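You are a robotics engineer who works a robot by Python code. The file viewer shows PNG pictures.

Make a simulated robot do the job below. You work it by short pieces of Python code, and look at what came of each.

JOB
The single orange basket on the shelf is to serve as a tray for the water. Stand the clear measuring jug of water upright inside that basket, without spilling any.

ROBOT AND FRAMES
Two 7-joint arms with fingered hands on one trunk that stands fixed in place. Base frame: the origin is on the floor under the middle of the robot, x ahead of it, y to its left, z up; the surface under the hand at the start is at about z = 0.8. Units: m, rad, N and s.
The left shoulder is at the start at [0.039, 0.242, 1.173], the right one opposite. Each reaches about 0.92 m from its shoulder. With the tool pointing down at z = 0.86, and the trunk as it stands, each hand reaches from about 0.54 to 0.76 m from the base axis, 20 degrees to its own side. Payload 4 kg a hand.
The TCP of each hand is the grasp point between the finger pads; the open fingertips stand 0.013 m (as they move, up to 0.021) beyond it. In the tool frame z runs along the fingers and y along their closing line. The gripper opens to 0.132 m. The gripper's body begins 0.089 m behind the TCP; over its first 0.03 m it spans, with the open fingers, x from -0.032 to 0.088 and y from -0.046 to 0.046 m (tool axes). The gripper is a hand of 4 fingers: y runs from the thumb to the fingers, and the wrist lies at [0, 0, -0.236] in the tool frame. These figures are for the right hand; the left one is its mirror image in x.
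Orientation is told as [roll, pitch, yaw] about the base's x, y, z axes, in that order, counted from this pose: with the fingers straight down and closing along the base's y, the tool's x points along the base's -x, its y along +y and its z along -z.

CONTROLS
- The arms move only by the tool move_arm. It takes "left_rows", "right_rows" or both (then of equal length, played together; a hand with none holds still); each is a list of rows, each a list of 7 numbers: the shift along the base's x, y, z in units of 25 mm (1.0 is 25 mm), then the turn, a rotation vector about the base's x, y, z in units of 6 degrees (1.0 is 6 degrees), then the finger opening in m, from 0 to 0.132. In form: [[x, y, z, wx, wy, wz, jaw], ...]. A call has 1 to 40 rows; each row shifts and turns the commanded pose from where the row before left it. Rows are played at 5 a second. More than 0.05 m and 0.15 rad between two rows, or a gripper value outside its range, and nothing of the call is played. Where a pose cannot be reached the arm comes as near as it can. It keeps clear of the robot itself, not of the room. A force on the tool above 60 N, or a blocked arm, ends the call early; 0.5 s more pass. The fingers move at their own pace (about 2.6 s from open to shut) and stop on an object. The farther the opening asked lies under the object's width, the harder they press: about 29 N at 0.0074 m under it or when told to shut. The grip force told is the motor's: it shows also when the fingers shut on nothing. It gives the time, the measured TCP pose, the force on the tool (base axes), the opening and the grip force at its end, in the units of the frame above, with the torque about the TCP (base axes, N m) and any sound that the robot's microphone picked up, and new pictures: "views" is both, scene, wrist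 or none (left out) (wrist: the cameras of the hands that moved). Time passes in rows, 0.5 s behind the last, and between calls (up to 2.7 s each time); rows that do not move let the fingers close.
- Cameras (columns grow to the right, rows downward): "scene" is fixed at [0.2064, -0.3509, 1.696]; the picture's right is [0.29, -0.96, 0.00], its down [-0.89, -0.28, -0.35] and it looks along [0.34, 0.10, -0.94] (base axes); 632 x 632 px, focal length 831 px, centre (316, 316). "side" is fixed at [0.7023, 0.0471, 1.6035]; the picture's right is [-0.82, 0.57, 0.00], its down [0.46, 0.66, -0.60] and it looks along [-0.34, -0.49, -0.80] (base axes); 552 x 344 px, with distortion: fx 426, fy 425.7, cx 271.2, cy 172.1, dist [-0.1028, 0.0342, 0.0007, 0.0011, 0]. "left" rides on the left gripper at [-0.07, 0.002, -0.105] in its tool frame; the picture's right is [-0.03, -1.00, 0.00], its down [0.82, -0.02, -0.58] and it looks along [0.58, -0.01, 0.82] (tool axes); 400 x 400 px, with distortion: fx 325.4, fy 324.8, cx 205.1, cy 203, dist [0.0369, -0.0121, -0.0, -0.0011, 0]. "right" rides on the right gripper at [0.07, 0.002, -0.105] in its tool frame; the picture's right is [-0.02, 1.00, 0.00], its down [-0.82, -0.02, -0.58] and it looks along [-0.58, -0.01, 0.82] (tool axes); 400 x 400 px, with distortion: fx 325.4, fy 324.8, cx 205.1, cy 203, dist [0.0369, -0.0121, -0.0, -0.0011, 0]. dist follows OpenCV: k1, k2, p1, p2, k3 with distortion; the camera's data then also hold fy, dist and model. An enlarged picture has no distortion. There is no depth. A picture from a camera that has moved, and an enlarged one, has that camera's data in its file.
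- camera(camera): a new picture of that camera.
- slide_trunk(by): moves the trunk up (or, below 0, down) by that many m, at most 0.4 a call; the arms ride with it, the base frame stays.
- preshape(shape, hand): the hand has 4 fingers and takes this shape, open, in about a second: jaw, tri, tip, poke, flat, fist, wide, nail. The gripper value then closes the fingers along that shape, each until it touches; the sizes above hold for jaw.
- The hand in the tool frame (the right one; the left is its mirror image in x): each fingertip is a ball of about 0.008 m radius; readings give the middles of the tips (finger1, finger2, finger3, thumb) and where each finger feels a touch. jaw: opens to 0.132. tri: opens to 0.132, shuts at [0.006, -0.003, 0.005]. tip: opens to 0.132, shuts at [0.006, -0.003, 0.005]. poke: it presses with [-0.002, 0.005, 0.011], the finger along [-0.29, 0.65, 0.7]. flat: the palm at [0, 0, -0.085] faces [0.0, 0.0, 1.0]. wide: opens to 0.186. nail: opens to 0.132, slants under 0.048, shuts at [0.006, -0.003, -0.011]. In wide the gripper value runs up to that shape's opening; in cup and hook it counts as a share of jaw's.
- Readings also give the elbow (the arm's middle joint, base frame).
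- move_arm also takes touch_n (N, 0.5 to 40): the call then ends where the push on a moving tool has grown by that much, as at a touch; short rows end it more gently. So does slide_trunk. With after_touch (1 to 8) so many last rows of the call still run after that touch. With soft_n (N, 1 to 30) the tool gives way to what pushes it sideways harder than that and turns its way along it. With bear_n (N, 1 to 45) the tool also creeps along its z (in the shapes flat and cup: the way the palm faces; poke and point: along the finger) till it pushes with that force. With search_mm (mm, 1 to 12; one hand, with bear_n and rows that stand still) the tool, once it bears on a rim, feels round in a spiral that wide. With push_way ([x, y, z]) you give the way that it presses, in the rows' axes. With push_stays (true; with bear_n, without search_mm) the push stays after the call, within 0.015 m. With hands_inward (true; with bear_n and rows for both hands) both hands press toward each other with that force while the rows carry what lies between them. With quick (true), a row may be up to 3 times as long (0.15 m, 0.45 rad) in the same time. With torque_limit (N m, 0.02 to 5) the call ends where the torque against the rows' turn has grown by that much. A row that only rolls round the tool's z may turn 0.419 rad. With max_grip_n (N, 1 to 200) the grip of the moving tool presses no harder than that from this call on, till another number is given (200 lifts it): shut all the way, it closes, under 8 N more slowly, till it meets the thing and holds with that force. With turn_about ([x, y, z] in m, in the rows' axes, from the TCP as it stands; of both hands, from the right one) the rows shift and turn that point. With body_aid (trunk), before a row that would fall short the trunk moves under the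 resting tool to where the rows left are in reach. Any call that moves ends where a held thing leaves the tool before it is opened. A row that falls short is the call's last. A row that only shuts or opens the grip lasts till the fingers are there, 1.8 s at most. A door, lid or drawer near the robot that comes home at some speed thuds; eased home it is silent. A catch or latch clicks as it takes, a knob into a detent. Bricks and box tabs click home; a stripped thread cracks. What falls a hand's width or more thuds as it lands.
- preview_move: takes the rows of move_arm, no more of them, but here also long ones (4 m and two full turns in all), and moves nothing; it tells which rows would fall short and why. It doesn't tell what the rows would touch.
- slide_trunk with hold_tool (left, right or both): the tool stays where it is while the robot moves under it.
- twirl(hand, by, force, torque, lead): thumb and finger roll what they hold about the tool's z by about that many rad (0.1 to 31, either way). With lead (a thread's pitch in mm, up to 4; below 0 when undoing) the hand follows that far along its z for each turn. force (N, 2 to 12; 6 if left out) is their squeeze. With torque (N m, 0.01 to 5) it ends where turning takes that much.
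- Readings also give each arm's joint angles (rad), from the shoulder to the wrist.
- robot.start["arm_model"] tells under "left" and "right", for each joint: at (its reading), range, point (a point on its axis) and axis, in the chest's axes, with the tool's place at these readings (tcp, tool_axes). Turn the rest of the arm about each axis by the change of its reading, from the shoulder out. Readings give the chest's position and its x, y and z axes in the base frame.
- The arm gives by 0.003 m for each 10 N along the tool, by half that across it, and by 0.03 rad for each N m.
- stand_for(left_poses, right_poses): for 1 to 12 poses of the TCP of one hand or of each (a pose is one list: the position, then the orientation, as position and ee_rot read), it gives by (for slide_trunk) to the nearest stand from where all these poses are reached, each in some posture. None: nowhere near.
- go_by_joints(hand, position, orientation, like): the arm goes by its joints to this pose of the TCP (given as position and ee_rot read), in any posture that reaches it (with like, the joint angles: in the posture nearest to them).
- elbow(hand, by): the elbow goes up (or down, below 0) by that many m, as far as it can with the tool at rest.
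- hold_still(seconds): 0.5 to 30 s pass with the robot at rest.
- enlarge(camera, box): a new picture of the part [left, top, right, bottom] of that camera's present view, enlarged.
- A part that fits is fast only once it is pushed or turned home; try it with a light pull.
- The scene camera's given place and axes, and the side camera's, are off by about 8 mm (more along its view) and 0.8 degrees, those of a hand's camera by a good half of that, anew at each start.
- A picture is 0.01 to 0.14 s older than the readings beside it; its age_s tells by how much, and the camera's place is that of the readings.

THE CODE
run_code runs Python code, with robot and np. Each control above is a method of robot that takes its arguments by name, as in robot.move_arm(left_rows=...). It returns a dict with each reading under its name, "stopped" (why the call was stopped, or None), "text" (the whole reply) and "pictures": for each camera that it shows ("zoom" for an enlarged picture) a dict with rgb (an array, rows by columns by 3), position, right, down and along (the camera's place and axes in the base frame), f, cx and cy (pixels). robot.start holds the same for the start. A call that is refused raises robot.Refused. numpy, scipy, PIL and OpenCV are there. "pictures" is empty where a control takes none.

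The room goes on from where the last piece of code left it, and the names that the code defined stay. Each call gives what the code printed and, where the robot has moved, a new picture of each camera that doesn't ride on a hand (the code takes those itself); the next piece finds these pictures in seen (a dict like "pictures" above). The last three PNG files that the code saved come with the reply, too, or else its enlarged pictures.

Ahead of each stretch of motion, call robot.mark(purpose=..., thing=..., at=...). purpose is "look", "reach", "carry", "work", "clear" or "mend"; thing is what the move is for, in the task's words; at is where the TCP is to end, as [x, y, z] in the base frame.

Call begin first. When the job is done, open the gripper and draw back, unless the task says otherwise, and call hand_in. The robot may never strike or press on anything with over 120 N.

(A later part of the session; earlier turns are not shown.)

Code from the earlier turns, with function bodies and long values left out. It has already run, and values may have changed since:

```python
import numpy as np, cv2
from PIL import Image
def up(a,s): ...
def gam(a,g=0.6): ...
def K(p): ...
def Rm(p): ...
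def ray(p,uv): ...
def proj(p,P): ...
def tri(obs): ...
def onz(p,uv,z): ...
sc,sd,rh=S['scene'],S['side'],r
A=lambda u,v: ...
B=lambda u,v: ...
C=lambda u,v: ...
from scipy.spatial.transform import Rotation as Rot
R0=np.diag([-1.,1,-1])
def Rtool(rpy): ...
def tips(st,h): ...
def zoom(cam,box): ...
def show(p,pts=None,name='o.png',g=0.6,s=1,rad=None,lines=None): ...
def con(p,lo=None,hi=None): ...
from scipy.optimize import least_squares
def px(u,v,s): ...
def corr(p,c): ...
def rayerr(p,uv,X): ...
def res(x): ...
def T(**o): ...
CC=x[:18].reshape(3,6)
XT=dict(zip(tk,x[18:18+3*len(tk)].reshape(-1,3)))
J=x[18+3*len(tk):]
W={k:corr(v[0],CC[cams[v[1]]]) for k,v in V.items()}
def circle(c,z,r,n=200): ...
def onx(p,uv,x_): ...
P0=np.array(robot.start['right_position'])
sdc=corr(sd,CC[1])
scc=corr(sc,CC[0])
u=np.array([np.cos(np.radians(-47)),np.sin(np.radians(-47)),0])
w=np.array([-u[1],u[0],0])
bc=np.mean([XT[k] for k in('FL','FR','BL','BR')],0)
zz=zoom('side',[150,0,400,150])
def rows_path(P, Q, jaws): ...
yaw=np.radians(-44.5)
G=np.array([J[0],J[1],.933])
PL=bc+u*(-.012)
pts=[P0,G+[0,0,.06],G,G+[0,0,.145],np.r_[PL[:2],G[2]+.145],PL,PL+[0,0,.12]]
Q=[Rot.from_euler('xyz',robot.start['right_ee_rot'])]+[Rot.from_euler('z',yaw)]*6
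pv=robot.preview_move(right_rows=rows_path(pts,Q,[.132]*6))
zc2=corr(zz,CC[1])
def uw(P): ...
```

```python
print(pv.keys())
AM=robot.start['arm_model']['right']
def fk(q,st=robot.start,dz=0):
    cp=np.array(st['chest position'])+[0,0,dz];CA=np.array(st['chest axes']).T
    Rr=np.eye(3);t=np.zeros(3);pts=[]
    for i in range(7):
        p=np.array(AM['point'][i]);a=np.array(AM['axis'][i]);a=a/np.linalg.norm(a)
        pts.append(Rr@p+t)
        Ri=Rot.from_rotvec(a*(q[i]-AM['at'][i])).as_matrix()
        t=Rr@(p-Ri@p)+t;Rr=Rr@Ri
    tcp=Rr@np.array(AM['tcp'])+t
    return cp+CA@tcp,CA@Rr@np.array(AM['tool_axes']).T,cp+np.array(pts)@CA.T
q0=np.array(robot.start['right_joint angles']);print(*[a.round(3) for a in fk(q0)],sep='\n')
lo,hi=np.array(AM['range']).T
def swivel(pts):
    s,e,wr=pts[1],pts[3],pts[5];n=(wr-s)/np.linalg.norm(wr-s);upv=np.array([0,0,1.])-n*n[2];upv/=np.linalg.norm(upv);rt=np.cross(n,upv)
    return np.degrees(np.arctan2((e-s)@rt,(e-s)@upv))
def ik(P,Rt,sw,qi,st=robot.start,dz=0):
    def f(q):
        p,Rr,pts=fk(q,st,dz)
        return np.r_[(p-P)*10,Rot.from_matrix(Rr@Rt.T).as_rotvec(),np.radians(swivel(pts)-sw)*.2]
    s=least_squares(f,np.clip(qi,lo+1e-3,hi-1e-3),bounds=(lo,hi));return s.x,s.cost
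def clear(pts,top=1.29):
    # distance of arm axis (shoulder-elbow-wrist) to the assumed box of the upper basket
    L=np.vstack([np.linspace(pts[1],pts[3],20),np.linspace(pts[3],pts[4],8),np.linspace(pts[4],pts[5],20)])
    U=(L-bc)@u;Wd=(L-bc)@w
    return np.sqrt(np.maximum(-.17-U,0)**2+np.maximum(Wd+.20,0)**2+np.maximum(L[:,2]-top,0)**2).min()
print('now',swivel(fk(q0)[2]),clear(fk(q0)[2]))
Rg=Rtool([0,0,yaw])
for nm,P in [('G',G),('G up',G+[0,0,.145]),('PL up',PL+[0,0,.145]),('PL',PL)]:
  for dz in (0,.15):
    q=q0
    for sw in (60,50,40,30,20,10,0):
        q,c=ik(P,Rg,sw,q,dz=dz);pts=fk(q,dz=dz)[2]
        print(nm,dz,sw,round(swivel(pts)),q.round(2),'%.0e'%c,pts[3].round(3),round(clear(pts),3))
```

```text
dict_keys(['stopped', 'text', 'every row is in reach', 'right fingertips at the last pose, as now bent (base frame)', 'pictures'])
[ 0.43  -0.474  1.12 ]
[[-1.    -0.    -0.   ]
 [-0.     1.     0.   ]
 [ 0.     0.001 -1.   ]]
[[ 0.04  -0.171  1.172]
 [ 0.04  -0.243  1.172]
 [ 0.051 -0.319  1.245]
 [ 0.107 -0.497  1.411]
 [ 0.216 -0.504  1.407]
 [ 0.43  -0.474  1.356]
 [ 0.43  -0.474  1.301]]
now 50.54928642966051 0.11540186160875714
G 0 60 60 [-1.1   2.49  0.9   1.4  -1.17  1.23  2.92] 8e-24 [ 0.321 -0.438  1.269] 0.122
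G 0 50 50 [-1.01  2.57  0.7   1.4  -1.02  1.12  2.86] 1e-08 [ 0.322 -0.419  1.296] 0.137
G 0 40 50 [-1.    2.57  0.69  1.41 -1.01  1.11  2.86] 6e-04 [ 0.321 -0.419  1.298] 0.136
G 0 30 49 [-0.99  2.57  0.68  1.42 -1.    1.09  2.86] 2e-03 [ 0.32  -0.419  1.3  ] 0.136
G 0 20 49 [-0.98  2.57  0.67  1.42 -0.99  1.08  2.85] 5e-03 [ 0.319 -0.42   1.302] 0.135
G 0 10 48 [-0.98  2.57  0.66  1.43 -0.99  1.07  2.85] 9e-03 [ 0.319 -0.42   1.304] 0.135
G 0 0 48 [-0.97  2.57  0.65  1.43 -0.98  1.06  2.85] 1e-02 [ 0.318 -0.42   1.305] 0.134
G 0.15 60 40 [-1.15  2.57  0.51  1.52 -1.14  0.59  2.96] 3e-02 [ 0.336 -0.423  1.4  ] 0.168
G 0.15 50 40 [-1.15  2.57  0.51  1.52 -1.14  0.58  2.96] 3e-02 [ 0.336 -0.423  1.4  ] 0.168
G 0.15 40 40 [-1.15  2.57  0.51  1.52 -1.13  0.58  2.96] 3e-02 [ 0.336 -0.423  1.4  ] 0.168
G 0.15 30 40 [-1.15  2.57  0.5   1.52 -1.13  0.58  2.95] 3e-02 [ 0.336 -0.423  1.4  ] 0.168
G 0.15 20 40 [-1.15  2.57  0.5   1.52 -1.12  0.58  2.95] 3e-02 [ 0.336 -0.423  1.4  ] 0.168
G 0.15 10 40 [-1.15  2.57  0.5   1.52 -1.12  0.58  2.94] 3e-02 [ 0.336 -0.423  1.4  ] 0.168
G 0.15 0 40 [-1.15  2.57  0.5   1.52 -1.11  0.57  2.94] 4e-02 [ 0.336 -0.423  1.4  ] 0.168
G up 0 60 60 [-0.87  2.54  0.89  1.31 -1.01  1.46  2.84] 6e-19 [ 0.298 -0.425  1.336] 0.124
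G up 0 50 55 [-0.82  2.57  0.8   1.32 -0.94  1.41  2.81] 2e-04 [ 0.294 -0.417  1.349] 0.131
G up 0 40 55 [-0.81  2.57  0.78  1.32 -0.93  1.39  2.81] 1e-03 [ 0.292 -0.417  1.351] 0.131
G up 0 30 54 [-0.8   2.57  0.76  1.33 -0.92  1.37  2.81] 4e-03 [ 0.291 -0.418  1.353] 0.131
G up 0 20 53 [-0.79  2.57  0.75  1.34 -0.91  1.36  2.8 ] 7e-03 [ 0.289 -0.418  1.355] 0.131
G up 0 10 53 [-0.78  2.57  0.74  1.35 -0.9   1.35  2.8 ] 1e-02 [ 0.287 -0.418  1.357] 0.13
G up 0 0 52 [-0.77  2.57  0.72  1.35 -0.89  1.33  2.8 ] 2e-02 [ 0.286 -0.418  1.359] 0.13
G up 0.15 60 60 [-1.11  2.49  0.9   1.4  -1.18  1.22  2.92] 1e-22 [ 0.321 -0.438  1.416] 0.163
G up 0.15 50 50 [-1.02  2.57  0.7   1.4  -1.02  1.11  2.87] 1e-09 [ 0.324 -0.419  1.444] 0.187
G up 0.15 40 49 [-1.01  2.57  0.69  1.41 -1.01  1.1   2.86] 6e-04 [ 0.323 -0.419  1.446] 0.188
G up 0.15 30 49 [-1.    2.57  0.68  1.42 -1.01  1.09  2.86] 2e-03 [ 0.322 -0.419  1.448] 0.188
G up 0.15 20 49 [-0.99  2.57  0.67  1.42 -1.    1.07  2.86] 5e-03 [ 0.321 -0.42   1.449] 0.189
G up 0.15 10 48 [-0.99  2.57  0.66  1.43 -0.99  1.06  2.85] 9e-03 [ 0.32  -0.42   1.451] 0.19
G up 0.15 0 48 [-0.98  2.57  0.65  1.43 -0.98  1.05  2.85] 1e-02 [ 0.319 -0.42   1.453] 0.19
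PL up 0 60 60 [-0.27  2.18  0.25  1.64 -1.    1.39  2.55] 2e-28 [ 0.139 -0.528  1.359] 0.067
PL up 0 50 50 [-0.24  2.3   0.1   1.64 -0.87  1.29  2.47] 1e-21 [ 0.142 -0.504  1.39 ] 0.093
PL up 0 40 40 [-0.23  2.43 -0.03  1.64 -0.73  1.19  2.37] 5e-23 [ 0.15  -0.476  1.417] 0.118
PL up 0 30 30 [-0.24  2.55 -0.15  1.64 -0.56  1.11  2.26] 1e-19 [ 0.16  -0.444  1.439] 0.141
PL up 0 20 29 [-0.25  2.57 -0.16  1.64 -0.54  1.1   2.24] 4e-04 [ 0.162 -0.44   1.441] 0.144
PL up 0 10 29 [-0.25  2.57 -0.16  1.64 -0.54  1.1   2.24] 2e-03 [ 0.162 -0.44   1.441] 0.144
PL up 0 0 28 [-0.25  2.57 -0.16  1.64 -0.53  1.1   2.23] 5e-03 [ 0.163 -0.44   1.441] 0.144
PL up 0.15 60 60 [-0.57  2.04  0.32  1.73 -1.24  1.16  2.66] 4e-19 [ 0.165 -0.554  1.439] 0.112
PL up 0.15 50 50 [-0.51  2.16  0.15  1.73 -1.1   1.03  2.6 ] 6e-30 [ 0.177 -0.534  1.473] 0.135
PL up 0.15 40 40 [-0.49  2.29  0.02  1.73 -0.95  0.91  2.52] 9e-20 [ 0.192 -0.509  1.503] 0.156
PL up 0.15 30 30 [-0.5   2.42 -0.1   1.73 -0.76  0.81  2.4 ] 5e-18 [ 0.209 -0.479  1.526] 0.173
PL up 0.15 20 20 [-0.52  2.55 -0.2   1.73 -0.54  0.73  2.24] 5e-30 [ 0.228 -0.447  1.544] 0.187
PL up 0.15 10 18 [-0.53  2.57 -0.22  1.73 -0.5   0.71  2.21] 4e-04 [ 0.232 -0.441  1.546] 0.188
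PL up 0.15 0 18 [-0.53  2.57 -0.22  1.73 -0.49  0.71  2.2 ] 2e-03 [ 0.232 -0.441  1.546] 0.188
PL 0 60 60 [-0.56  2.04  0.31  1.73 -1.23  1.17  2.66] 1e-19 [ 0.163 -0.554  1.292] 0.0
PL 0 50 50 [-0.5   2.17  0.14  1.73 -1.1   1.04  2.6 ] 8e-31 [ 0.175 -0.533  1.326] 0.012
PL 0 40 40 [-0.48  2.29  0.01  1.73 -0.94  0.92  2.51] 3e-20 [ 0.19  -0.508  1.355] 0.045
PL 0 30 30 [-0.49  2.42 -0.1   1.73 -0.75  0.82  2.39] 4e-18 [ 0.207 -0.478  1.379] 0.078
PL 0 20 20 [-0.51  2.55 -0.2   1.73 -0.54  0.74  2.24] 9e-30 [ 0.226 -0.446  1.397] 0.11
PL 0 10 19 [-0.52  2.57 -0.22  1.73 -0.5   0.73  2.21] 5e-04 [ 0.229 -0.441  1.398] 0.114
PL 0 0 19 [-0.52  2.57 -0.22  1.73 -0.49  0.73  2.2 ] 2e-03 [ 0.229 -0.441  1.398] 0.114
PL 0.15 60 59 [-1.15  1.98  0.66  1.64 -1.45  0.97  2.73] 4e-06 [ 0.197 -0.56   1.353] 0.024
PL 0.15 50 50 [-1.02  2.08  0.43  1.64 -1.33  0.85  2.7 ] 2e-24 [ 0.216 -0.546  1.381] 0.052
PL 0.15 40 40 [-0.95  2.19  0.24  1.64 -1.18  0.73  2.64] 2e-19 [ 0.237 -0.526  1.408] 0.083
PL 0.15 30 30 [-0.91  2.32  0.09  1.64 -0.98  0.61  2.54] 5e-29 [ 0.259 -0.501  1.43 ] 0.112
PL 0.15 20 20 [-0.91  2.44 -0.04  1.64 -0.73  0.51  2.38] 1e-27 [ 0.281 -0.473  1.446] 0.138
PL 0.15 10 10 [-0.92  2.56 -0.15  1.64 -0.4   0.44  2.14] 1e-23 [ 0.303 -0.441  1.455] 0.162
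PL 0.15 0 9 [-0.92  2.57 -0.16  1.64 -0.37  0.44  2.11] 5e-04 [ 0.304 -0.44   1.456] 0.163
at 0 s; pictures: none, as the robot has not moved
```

```python
def smooth_path(ctrl,n):
    from math import comb
    t=np.linspace(0,1,400);m=len(ctrl)-1
    Bz=sum(comb(m,i)*(t**i*(1-t)**(m-i))[:,None]*np.array(c) for i,c in enumerate(ctrl))
    s=np.r_[0,np.cumsum(np.linalg.norm(np.diff(Bz,axis=0),axis=1))];s/=s[-1]
    k=np.linspace(0,1,n+1);e=(1-np.cos(np.pi*k))/2
    return np.c_[[np.interp(e,s,Bz[:,i]) for i in range(3)]].T,e
Gpre=G+[0,0,.04]
Pp,e=smooth_path([P0,P0+(np.r_[G[:2],P0[2]]-P0)*.6,np.r_[G[:2],1.10],Gpre],13)
Qs=Rot.from_euler('xyz',robot.start['right_ee_rot']);Qg=Rot.from_euler('z',yaw)
dv=(Qg*Qs.inv()).as_rotvec()
Qp=[Rot.from_rotvec(dv*min(1,a/.9))*Qs for a in e]
rows=rows_path(Pp,Qp,[.132]*13)
q=q0
for P_,Q_ in zip(Pp,Qp):
    q,c=ik(P_,Q_.as_matrix()@R0,56,q);print(P_.round(3),round(clear(fk(q)[2]),3),end='; ')
pv=robot.preview_move(right_rows=rows);print(pv['text'])
if 'every row is in reach' in pv['text']:
    robot.mark(purpose='reach',thing='clear measuring jug of water',at=G.round(4).tolist())
    st=robot.move_arm(right_rows=rows,views='wrist');print(st['text'])
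    rr=corr(st['pictures']['right'],np.zeros(6))
    show(rr,None,'a.png',s=2.5,lines=[circle(J,J[2],J[3],500),circle(J,J[4],J[5],500)])
```

```text
[ 0.43  -0.473  1.119] 0.103; [ 0.434 -0.469  1.119] 0.103; [ 0.443 -0.459  1.118] 0.104; [ 0.459 -0.442  1.118] 0.102; [ 0.479 -0.421  1.117] 0.1; [ 0.502 -0.395  1.113] 0.093; [ 0.528 -0.368  1.106] 0.089; [ 0.553 -0.341  1.092] 0.095; [ 0.574 -0.318  1.07 ] 0.106; [ 0.588 -0.303  1.042] 0.116; [ 0.594 -0.296  1.014] 0.121; [ 0.597 -0.293  0.992] 0.124; [ 0.597 -0.293  0.978] 0.125; [ 0.597 -0.293  0.973] 0.125; every row is in reach
right fingertips at the last pose, as now bent (base frame): [[0.635, -0.228, 0.969], [0.661, -0.253, 0.969], [0.557, -0.359, 0.969], [0.531, -0.334, 0.969]]
t: 3.9
left_position: [0.4673, -0.0646, 1.117]
left_ee_rot: [0.0, 0.002, 0.001]
left_contact_force: [0.6, -0.3, -0.4]
left_wrist_torque: [-0.04, 0.01, -0.01]
left_opening: 0.1318
left_grip_force: 0.0
left_shape: jaw
left_fingertips: [[-0.0178, 0.0736, 0.0048], [0.0182, 0.0743, 0.0044], [0.0178, -0.0733, 0.0045], [-0.0179, -0.0741, 0.0048]]
left_joint angles: [1.819, 0.058, -1.26, 1.419, -1.44, 1.911, -0.161]
left_elbow: [0.3852, 0.2362, 1.2424]
right_position: [0.5936, -0.2929, 0.9732]
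right_ee_rot: [-0.004, 0.0, -0.778]
right_contact_force: [-0.1, -0.1, -1.0]
right_wrist_torque: [-0.01, -0.01, 0.03]
right_opening: 0.1319
right_grip_force: 0.1
right_shape: jaw
right_fingertips: [[0.0176, 0.0737, 0.0049], [-0.0183, 0.0746, 0.0054], [-0.0176, -0.074, 0.0053], [0.018, -0.0736, 0.0048]]
right_joint angles: [-0.929, 2.569, 0.698, 1.407, -0.976, 1.187, 2.852]
right_elbow: [0.3131, -0.4155, 1.3186]
right joints allow a turn about the tool's z of: [0.0, -5.934]
trunk travel left (down, up): [-0.4, 0.355]
chest position: [0.0212, -0.0007, 1.1727]
chest axes: [[0.9972, 0.0002, -0.0754], [-0.0002, 1.0, 0.0], [0.0754, 0.0, 0.9972]]
at 4 s; pictures: scene, side, a.png
```

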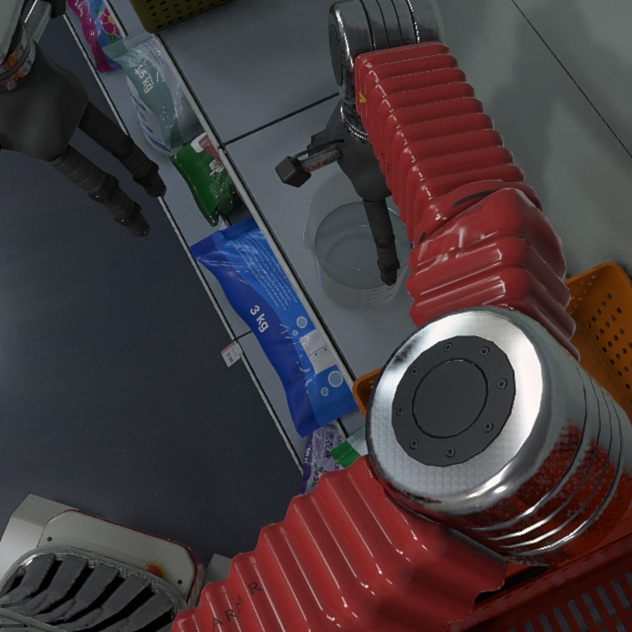

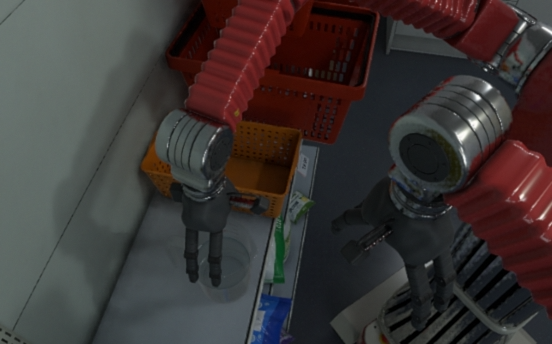

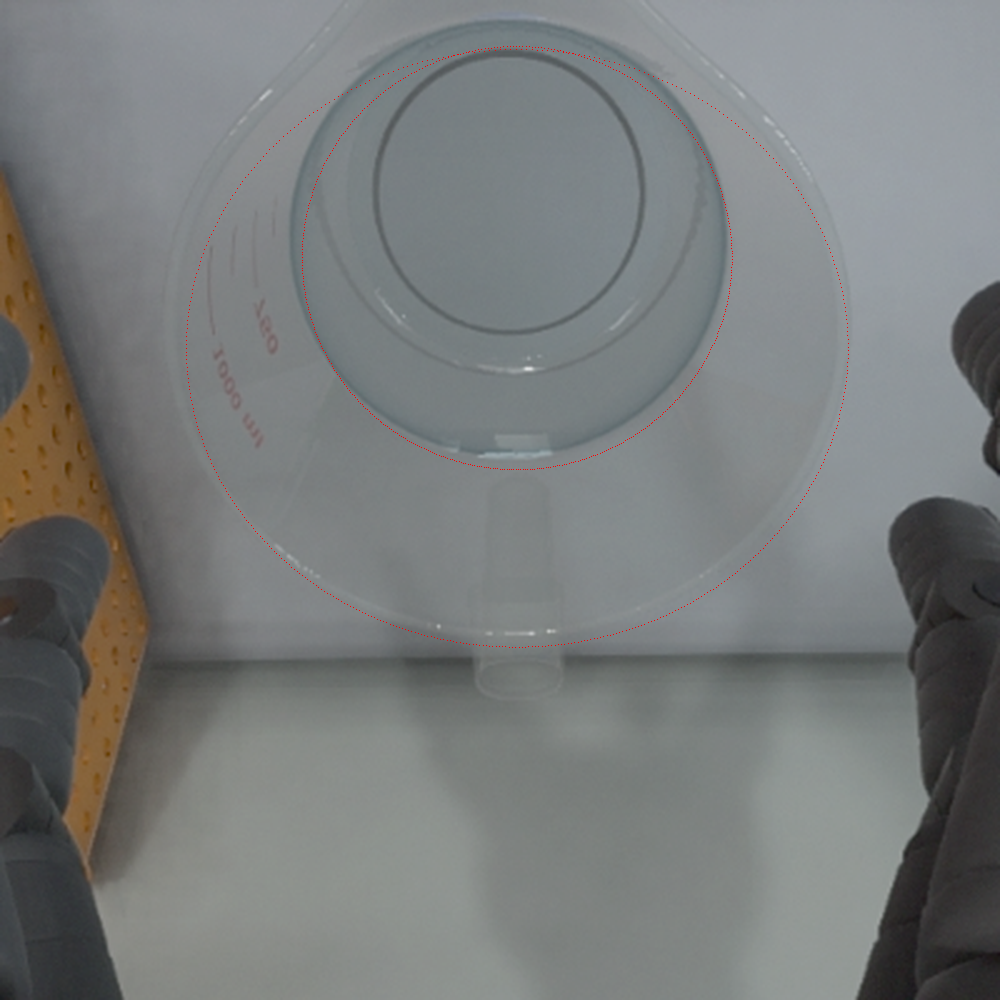

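```python
Rs=Rtool(robot.start['right_ee_rot'])
def hc(p,st):
    M=Rtool(st['right_ee_rot'])@Rs.T
    return corr(p,np.r_[M@CC[2][:3],M@CC[2][3:]])
rp=hc(st['pictures']['right'],st)
show(con(rp),list(tips(st,'right')),'a.png',g=1,s=2.5,rad=.008,lines=[circle(J,J[2],J[3],500),circle(J,J[4],J[5],500)])
def fitc(P):
    P=np.array(P)[:,:2];s=least_squares(lambda c:np.hypot(*(P-c[:2]).T)-c[2],np.r_[P.mean(0),.05]);return s.x.round(4),np.abs(s.fun).max().round(4)
rim=[(168,320),(185,420),(280,550),(440,627),(520,634),(720,565),(820,440),(848,300),(805,165),(200,195)]
wat=[(510,20),(380,58),(292,230),(335,370),(520,456),(660,395),(728,230),(660,75)]
for nm,p_ in(('corr',rp),('raw',st['pictures']['right'])):
    print(nm,fitc([onz(p_,px(*q,2.5),J[2]) for q in rim]),fitc([onz(p_,px(*q,2.5),J[4]) for q in wat]))
zz=zoom('side',[150,0,400,150]);show(zz,None,'b.png',s=2.4)
zj=corr(zoom('side',[150,190,290,320]),CC[1]);show(zj,list(tips(st,'right')),'c.png',s=2,rad=.008,lines=[circle(J,J[2],J[3],500)])
print(fk(np.array(st['right_joint angles']),st)[0])
```

```text
corr (array([ 0.596 , -0.2905,  0.0586]), np.float64(0.0004)) (array([ 0.5959, -0.2905,  0.0523]), np.float64(0.0005))
raw (array([ 0.5929, -0.2907,  0.0592]), np.float64(0.0005)) (array([ 0.5925, -0.2907,  0.0527]), np.float64(0.0005))
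[ 0.59466019 -0.29293106  0.97414604]
at 4 s; pictures: a.png, b.png, c.png
```

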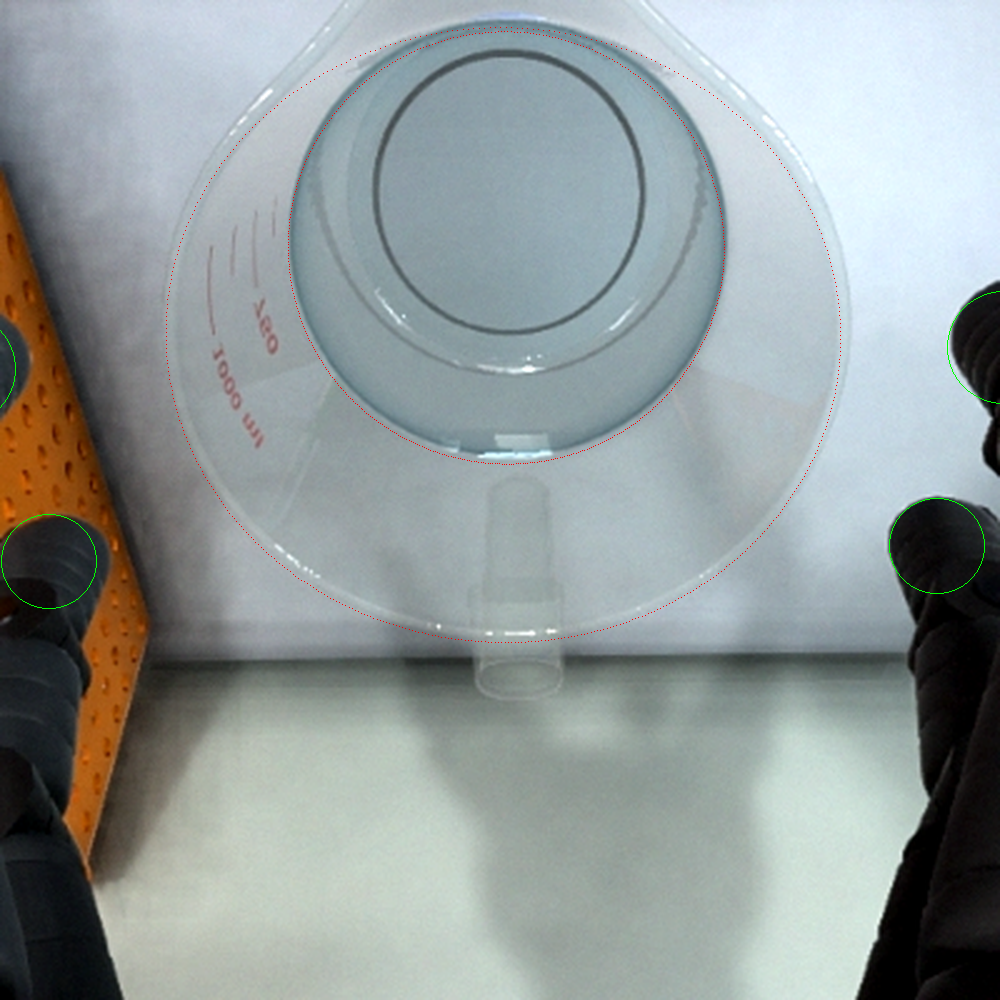

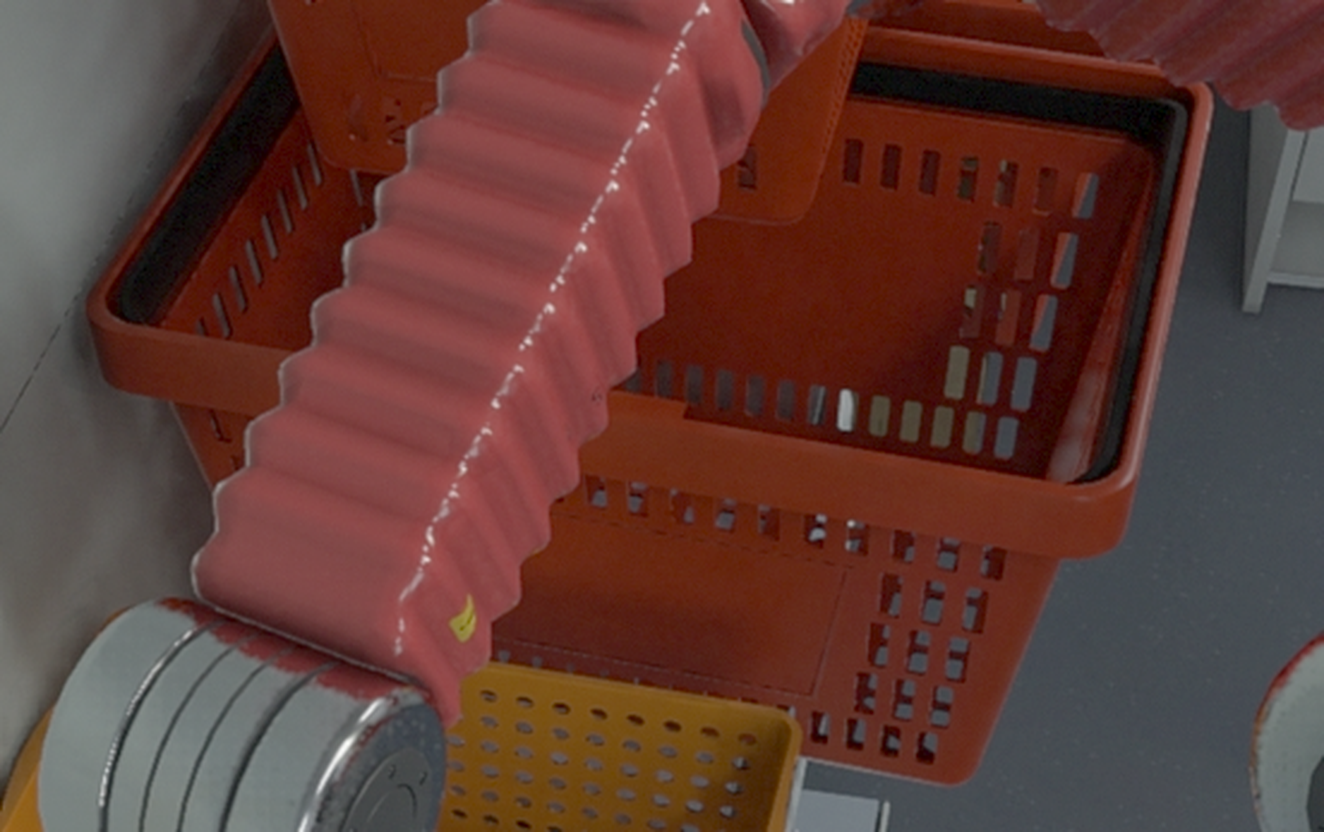

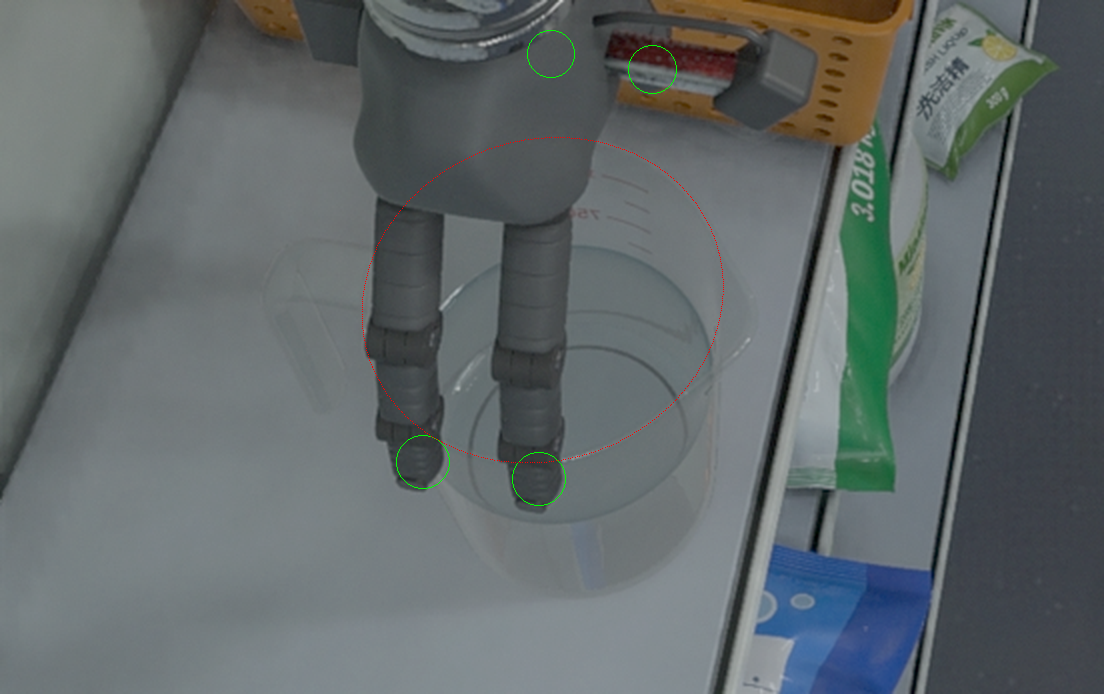

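```python
d=np.array([0,.0012,-.040])
rows=[[*(d*f/.025),0,0,0,.132] for f in (.15,.35,.35,.15)]
G2=np.array([.596,-.2915,.933])
robot.mark(purpose='reach',thing='clear measuring jug of water',at=G2.tolist())
st=robot.move_arm(right_rows=rows)
def brief(st):
    print('stopped',st['stopped']);print('\n'.join(l for l in st['text'].split('\n') if not l.startswith('left_')))
brief(st)
err=np.array(st['right_position'])-G2;print(err)
if st['stopped'] is None and np.abs(err).max()<.004 and np.linalg.norm(st['right_contact_force'])<3:
    st=robot.move_arm(right_rows=[[0,0,0,0,0,0,.09],[0,0,0,0,0,0,.09]],max_grip_n=26,views='wrist');brief(st)
    show(con(hc(st['pictures']['right'],st)),None,'a.png',g=1,s=2.5)
zj=corr(zoom('side',[150,190,290,320]),CC[1]);show(zj,None,'c.png',s=2,lines=[circle(J,J[2],J[3],500)])
zk=corr(zoom('scene',[290,155,460,325]),CC[0]);show(con(zk),None,'b.png',g=1,s=1.5,lines=[circle(J,J[2],J[3],500)])
```

```text
stopped None
t: 5.1
right_position: [0.5957, -0.2928, 0.9339]
right_ee_rot: [-0.004, 0.0, -0.778]
right_contact_force: [0.9, 0.5, 0.3]
right_wrist_torque: [0.01, -0.01, 0.02]
right_opening: 0.1319
right_grip_force: 0.1
right_shape: jaw
right_fingertips: [[0.0176, 0.0737, 0.0049], [-0.0183, 0.0746, 0.0054], [-0.0176, -0.074, 0.0053], [0.018, -0.0736, 0.0048]]
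right_joint angles: [-0.998, 2.569, 0.695, 1.41, -1.014, 1.121, 2.869]
right_elbow: [0.3225, -0.4167, 1.2987]
right joints allow a turn about the tool's z of: [0.0, -5.934]
trunk travel left (down, up): [-0.4, 0.355]
chest position: [0.0195, 0.0005, 1.1737]
chest axes: [[0.9972, 0.0001, -0.0751], [-0.0001, 1.0, 0.0], [0.0751, 0.0, 0.9972]]
[-0.0003 -0.0013  0.0009]
stopped None
t: 6.8
right_position: [0.596, -0.2929, 0.9339]
right_ee_rot: [-0.004, 0.002, -0.778]
right_contact_force: [1.5, 1.6, 0.8]
right_mean force: [0.74, 0.71, -0.26]
right_wrist_torque: [0.03, 0.07, 0.01]
right_opening: 0.1066
right_grip_force: 26.3
right_shape: jaw
right_fingertips: [[0.0181, 0.0594, 0.0064], [-0.0181, 0.0611, 0.0057], [-0.0182, -0.0597, 0.0061], [0.0193, -0.0601, 0.0055]]
right_touch: [[0.0168, 0.0558, 0.0042], [-0.0177, 0.0555, 0.0047], [-0.0168, -0.0551, 0.0053], [0.018, -0.0552, -0.0042]]
right_joint angles: [-1.0, 2.569, 0.696, 1.408, -1.012, 1.122, 2.868]
right_elbow: [0.3225, -0.4167, 1.2987]
right joints allow a turn about the tool's z of: [0.0, -5.934]
trunk travel left (down, up): [-0.4, 0.355]
chest position: [0.0197, 0.0005, 1.1737]
chest axes: [[0.9972, 0.0001, -0.0752], [-0.0001, 1.0, 0.0], [0.0752, 0.0, 0.9972]]
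at 7 s; pictures: scene, side, a.png, c.png, b.png
```

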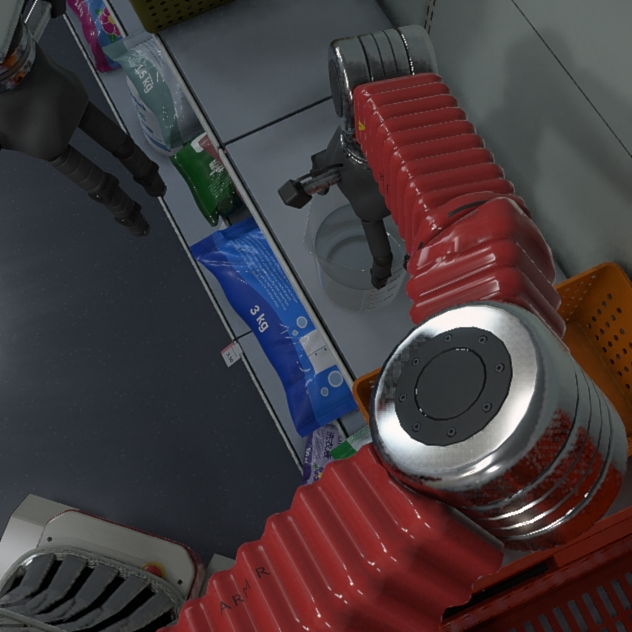

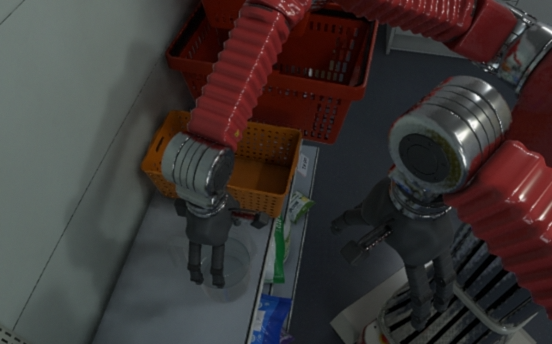

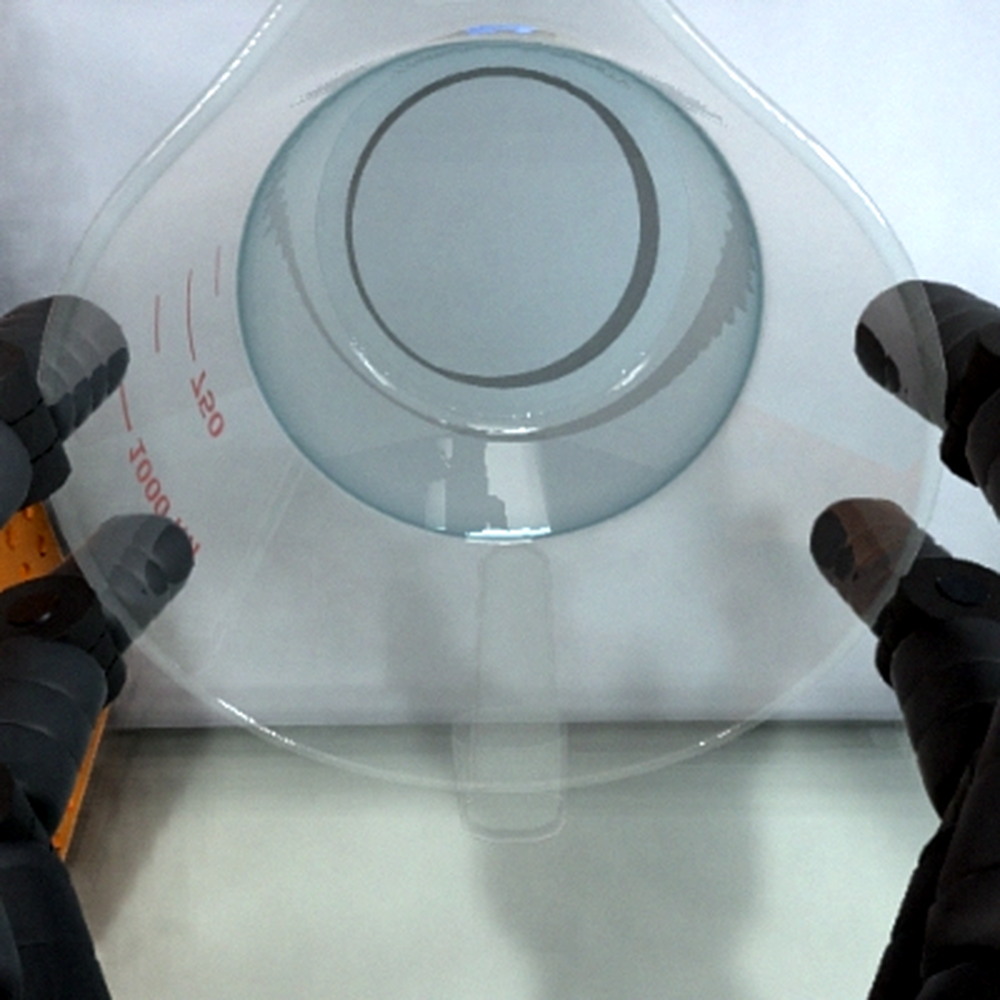

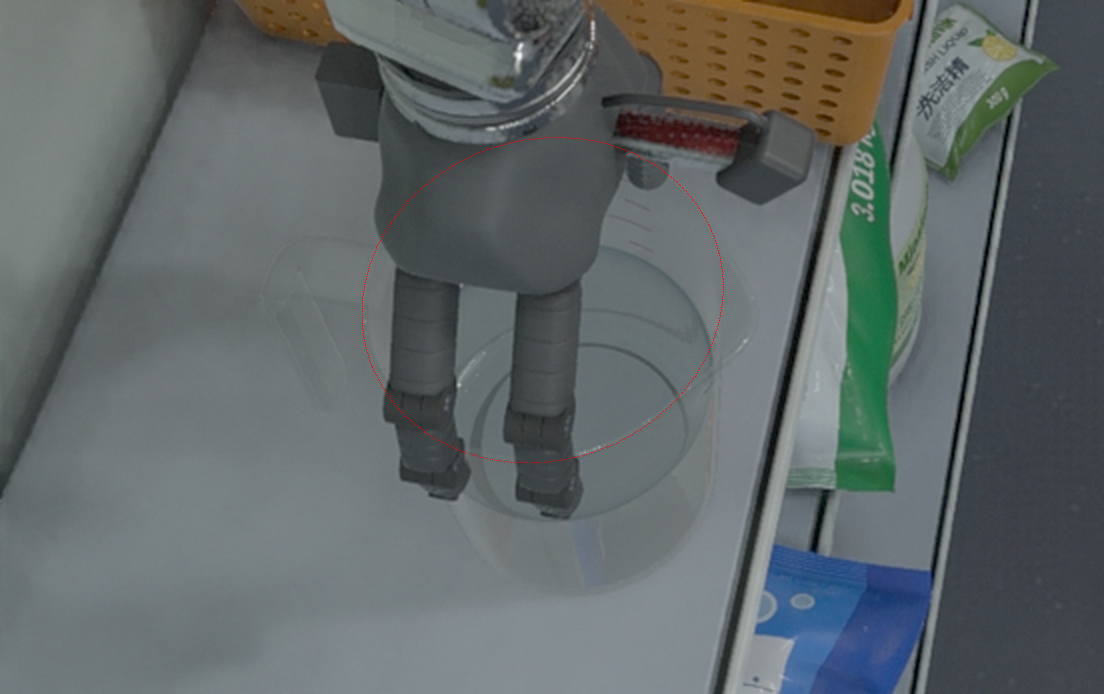

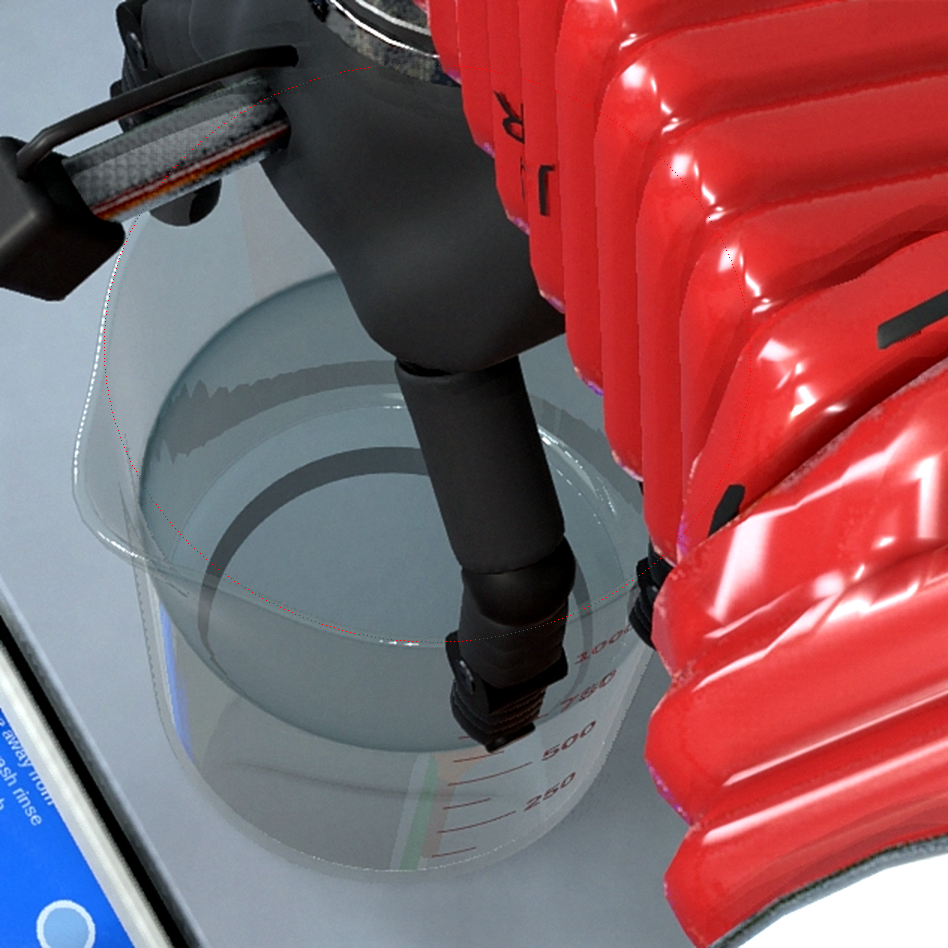

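```python
ref=robot.camera(camera='right')['pictures']['right']
robot.mark(purpose='carry',thing='clear measuring jug of water',at=PL.round(4).tolist())
rows=[[0,0,dz/.025,0,0,0,.09] for dz in (.002,.005,.007,.006,.003)]
st=robot.move_arm(right_rows=rows,views='wrist');brief(st)
now=st['pictures']['right']
Image.fromarray(np.hstack([np.array(show(con(ref),None,None,g=1,s=2)),np.array(show(con(now),None,None,g=1,s=2))])).save('a.png')
```

```text
stopped None
t: 8.0
right_position: [0.5962, -0.2926, 0.9569]
right_ee_rot: [0.0, -0.003, -0.777]
right_contact_force: [-0.2, -0.2, -6.9]
right_wrist_torque: [0.02, 0.0, 0.03]
right_opening: 0.1066
right_grip_force: 25.5
right_shape: jaw
right_fingertips: [[0.0181, 0.0594, 0.0064], [-0.0181, 0.0601, 0.006], [-0.0182, -0.0597, 0.0061], [0.0193, -0.0601, 0.0055]]
right_touch: [[0.0168, 0.0558, 0.0061], [-0.0174, 0.0564, 0.0044], [-0.017, -0.0544, 0.0061], [0.0176, -0.0567, -0.0043]]
right_joint angles: [-0.962, 2.555, 0.717, 1.414, -1.011, 1.168, 2.868]
right_elbow: [0.3157, -0.4173, 1.3078]
right joints allow a turn about the tool's z of: [0.0, -5.934]
trunk travel left (down, up): [-0.4, 0.355]
chest position: [0.0213, -0.0008, 1.172]
chest axes: [[0.9971, 0.0001, -0.076], [0.0, 1.0, 0.0002], [0.076, -0.0002, 0.9971]]
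at 8 s; pictures: scene, side, a.png
```

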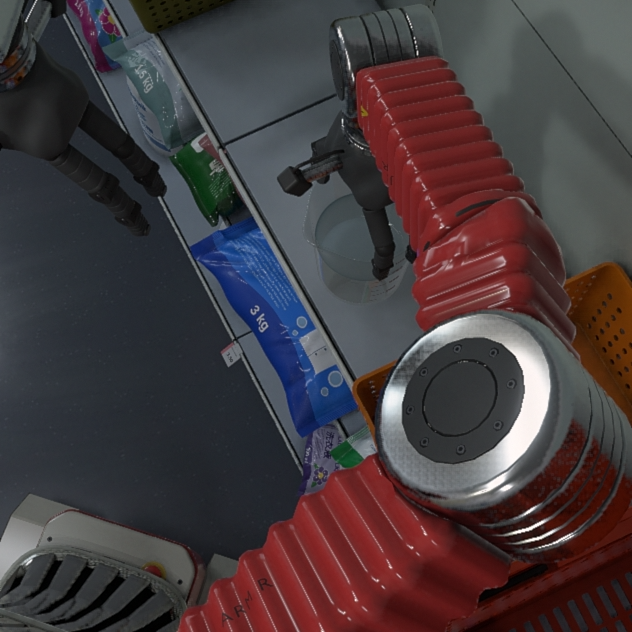

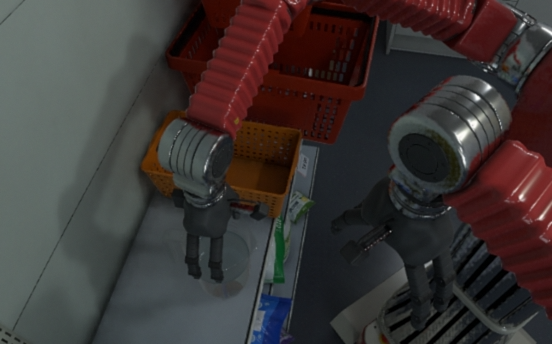

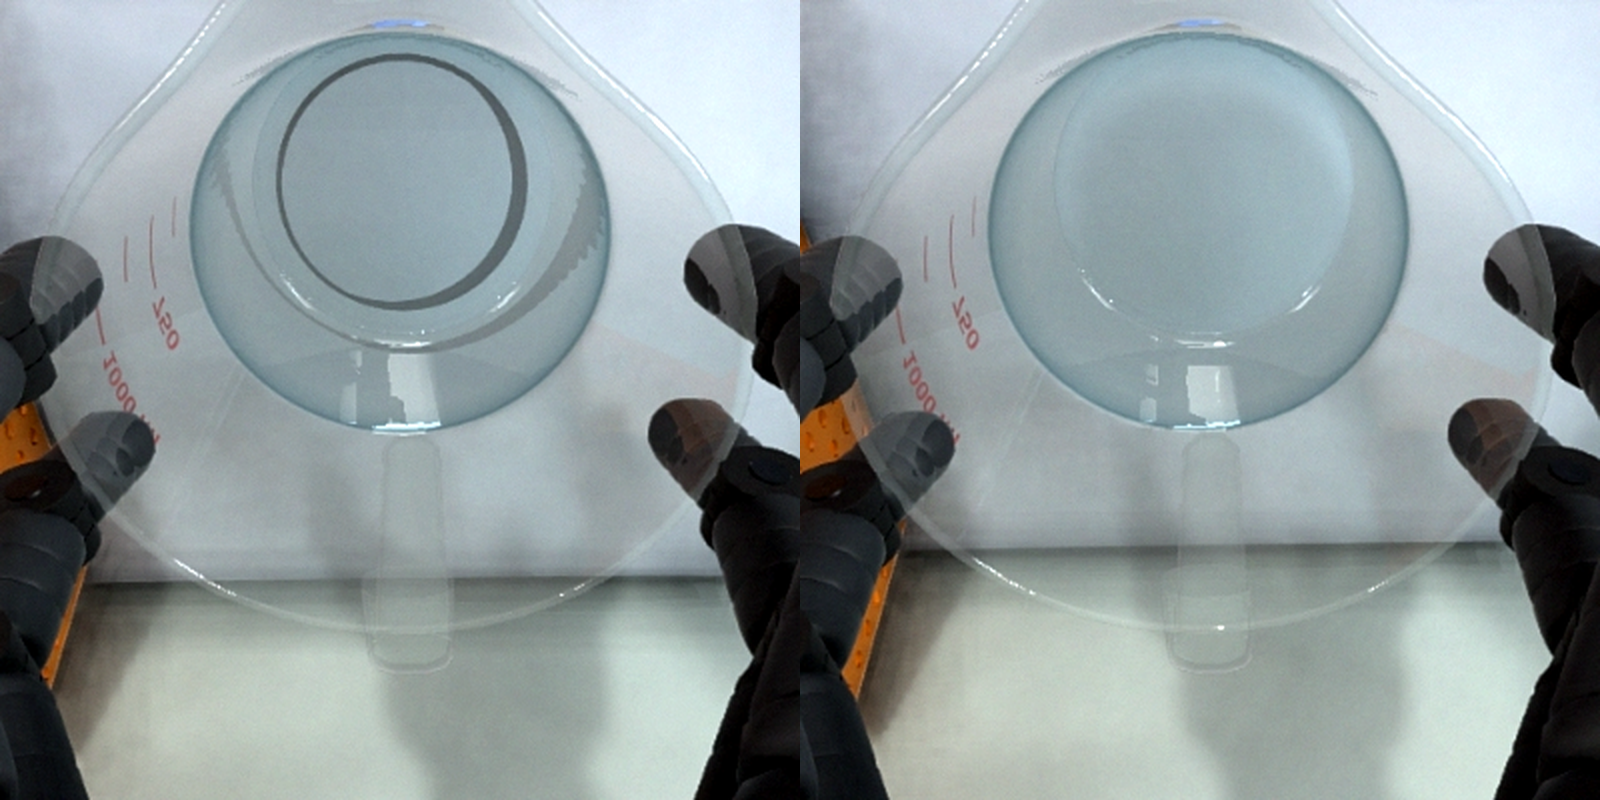

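```python
robot.mark(purpose='carry',thing='clear measuring jug of water',at=PL.round(4).tolist())
st=robot.slide_trunk(by=.125);print(st['text'])
now=robot.camera(camera='right')['pictures']['right']
Image.fromarray(np.hstack([np.array(show(con(ref),None,None,g=1,s=2)),np.array(show(con(now),None,None,g=1,s=2))])).save('a.png')
qn=np.array(st['right_joint angles']);print(swivel(fk(qn,st)[2]))
for nm,P in [('PL up',np.r_[PL[:2],st['right_position'][2]]),('PL',PL)]:
    q=qn
    for sw in (60,50,40,30,20,10):
        q,c=ik(P,Rg,sw,q,st);pts=fk(q,st)[2]
        print(nm,sw,round(swivel(pts)),q.round(2),'%.0e'%c,pts[3].round(3),round(clear(pts),3))
```

```text
t: 10.1
left_position: [0.4701, -0.0651, 1.2431]
left_ee_rot: [-0.001, 0.004, 0.001]
left_contact_force: [-0.1, -0.6, -1.3]
left_wrist_torque: [-0.04, 0.02, -0.01]
left_opening: 0.1318
left_grip_force: 0.0
left_shape: jaw
left_fingertips: [[-0.0178, 0.0736, 0.0048], [0.0182, 0.0743, 0.0044], [0.0178, -0.0733, 0.0045], [-0.0179, -0.0741, 0.0048]]
left_joint angles: [1.812, 0.059, -1.328, 1.36, -1.4, 1.862, -0.216]
left_elbow: [0.3716, 0.2317, 1.3852]
right_position: [0.597, -0.2934, 1.0796]
right_ee_rot: [-0.002, -0.001, -0.777]
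right_contact_force: [-0.5, -0.4, -7.6]
right_wrist_torque: [0.06, 0.05, -0.03]
right_opening: 0.1066
right_grip_force: 26.3
right_shape: jaw
right_fingertips: [[0.0181, 0.0594, 0.0064], [-0.0181, 0.0601, 0.006], [-0.0182, -0.0597, 0.0061], [0.0193, -0.0601, 0.0055]]
right_touch: [[0.0169, 0.0557, 0.0055], [-0.0177, 0.0564, 0.004], [-0.0169, -0.0544, 0.0049], [0.0186, -0.056, -0.0038]]
right_joint angles: [-1.077, 2.56, 0.789, 1.337, -1.042, 1.213, 2.852]
right_elbow: [0.3091, -0.4193, 1.4202]
trunk travel left (down, up): [-0.525, 0.23]
chest position: [0.0065, 0.0002, 1.2948]
chest axes: [[0.9997, 0.0, -0.023], [0.0, 1.0, 0.0004], [0.023, -0.0004, 0.9997]]
53.95536112817098
PL up 60 60 [-0.62  2.08  0.36  1.68 -1.19  1.2   2.63] 4e-28 [ 0.157 -0.546  1.422] 0.103
PL up 50 50 [-0.56  2.2   0.18  1.68 -1.05  1.08  2.57] 2e-29 [ 0.167 -0.526  1.455] 0.127
PL up 40 40 [-0.54  2.32  0.04  1.68 -0.89  0.97  2.48] 2e-19 [ 0.18  -0.5    1.484] 0.148
PL up 30 30 [-0.54  2.44 -0.08  1.68 -0.71  0.88  2.36] 2e-18 [ 0.196 -0.471  1.507] 0.167
PL up 20 20 [-0.56  2.57 -0.18  1.68 -0.5   0.8   2.21] 4e-07 [ 0.213 -0.439  1.524] 0.181
PL up 10 20 [-0.56  2.57 -0.19  1.68 -0.5   0.8   2.21] 6e-04 [ 0.213 -0.44   1.524] 0.181
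PL 60 60 [-1.14  2.    0.65  1.61 -1.4   1.02  2.7 ] 9e-21 [ 0.187 -0.555  1.338] 0.013
PL 50 50 [-1.01  2.11  0.41  1.61 -1.26  0.9   2.66] 8e-20 [ 0.205 -0.54   1.369] 0.045
PL 40 40 [-0.95  2.22  0.23  1.61 -1.1   0.77  2.59] 8e-21 [ 0.224 -0.519  1.396] 0.075
PL 30 30 [-0.92  2.34  0.08  1.61 -0.91  0.66  2.49] 4e-29 [ 0.244 -0.494  1.418] 0.105
PL 20 20 [-0.91  2.46 -0.05  1.61 -0.66  0.57  2.33] 1e-29 [ 0.265 -0.465  1.434] 0.132
PL 10 12 [-0.93  2.57 -0.15  1.61 -0.41  0.52  2.14] 2e-05 [ 0.282 -0.438  1.442] 0.153
at 10 s; pictures: scene, side, a.png
```

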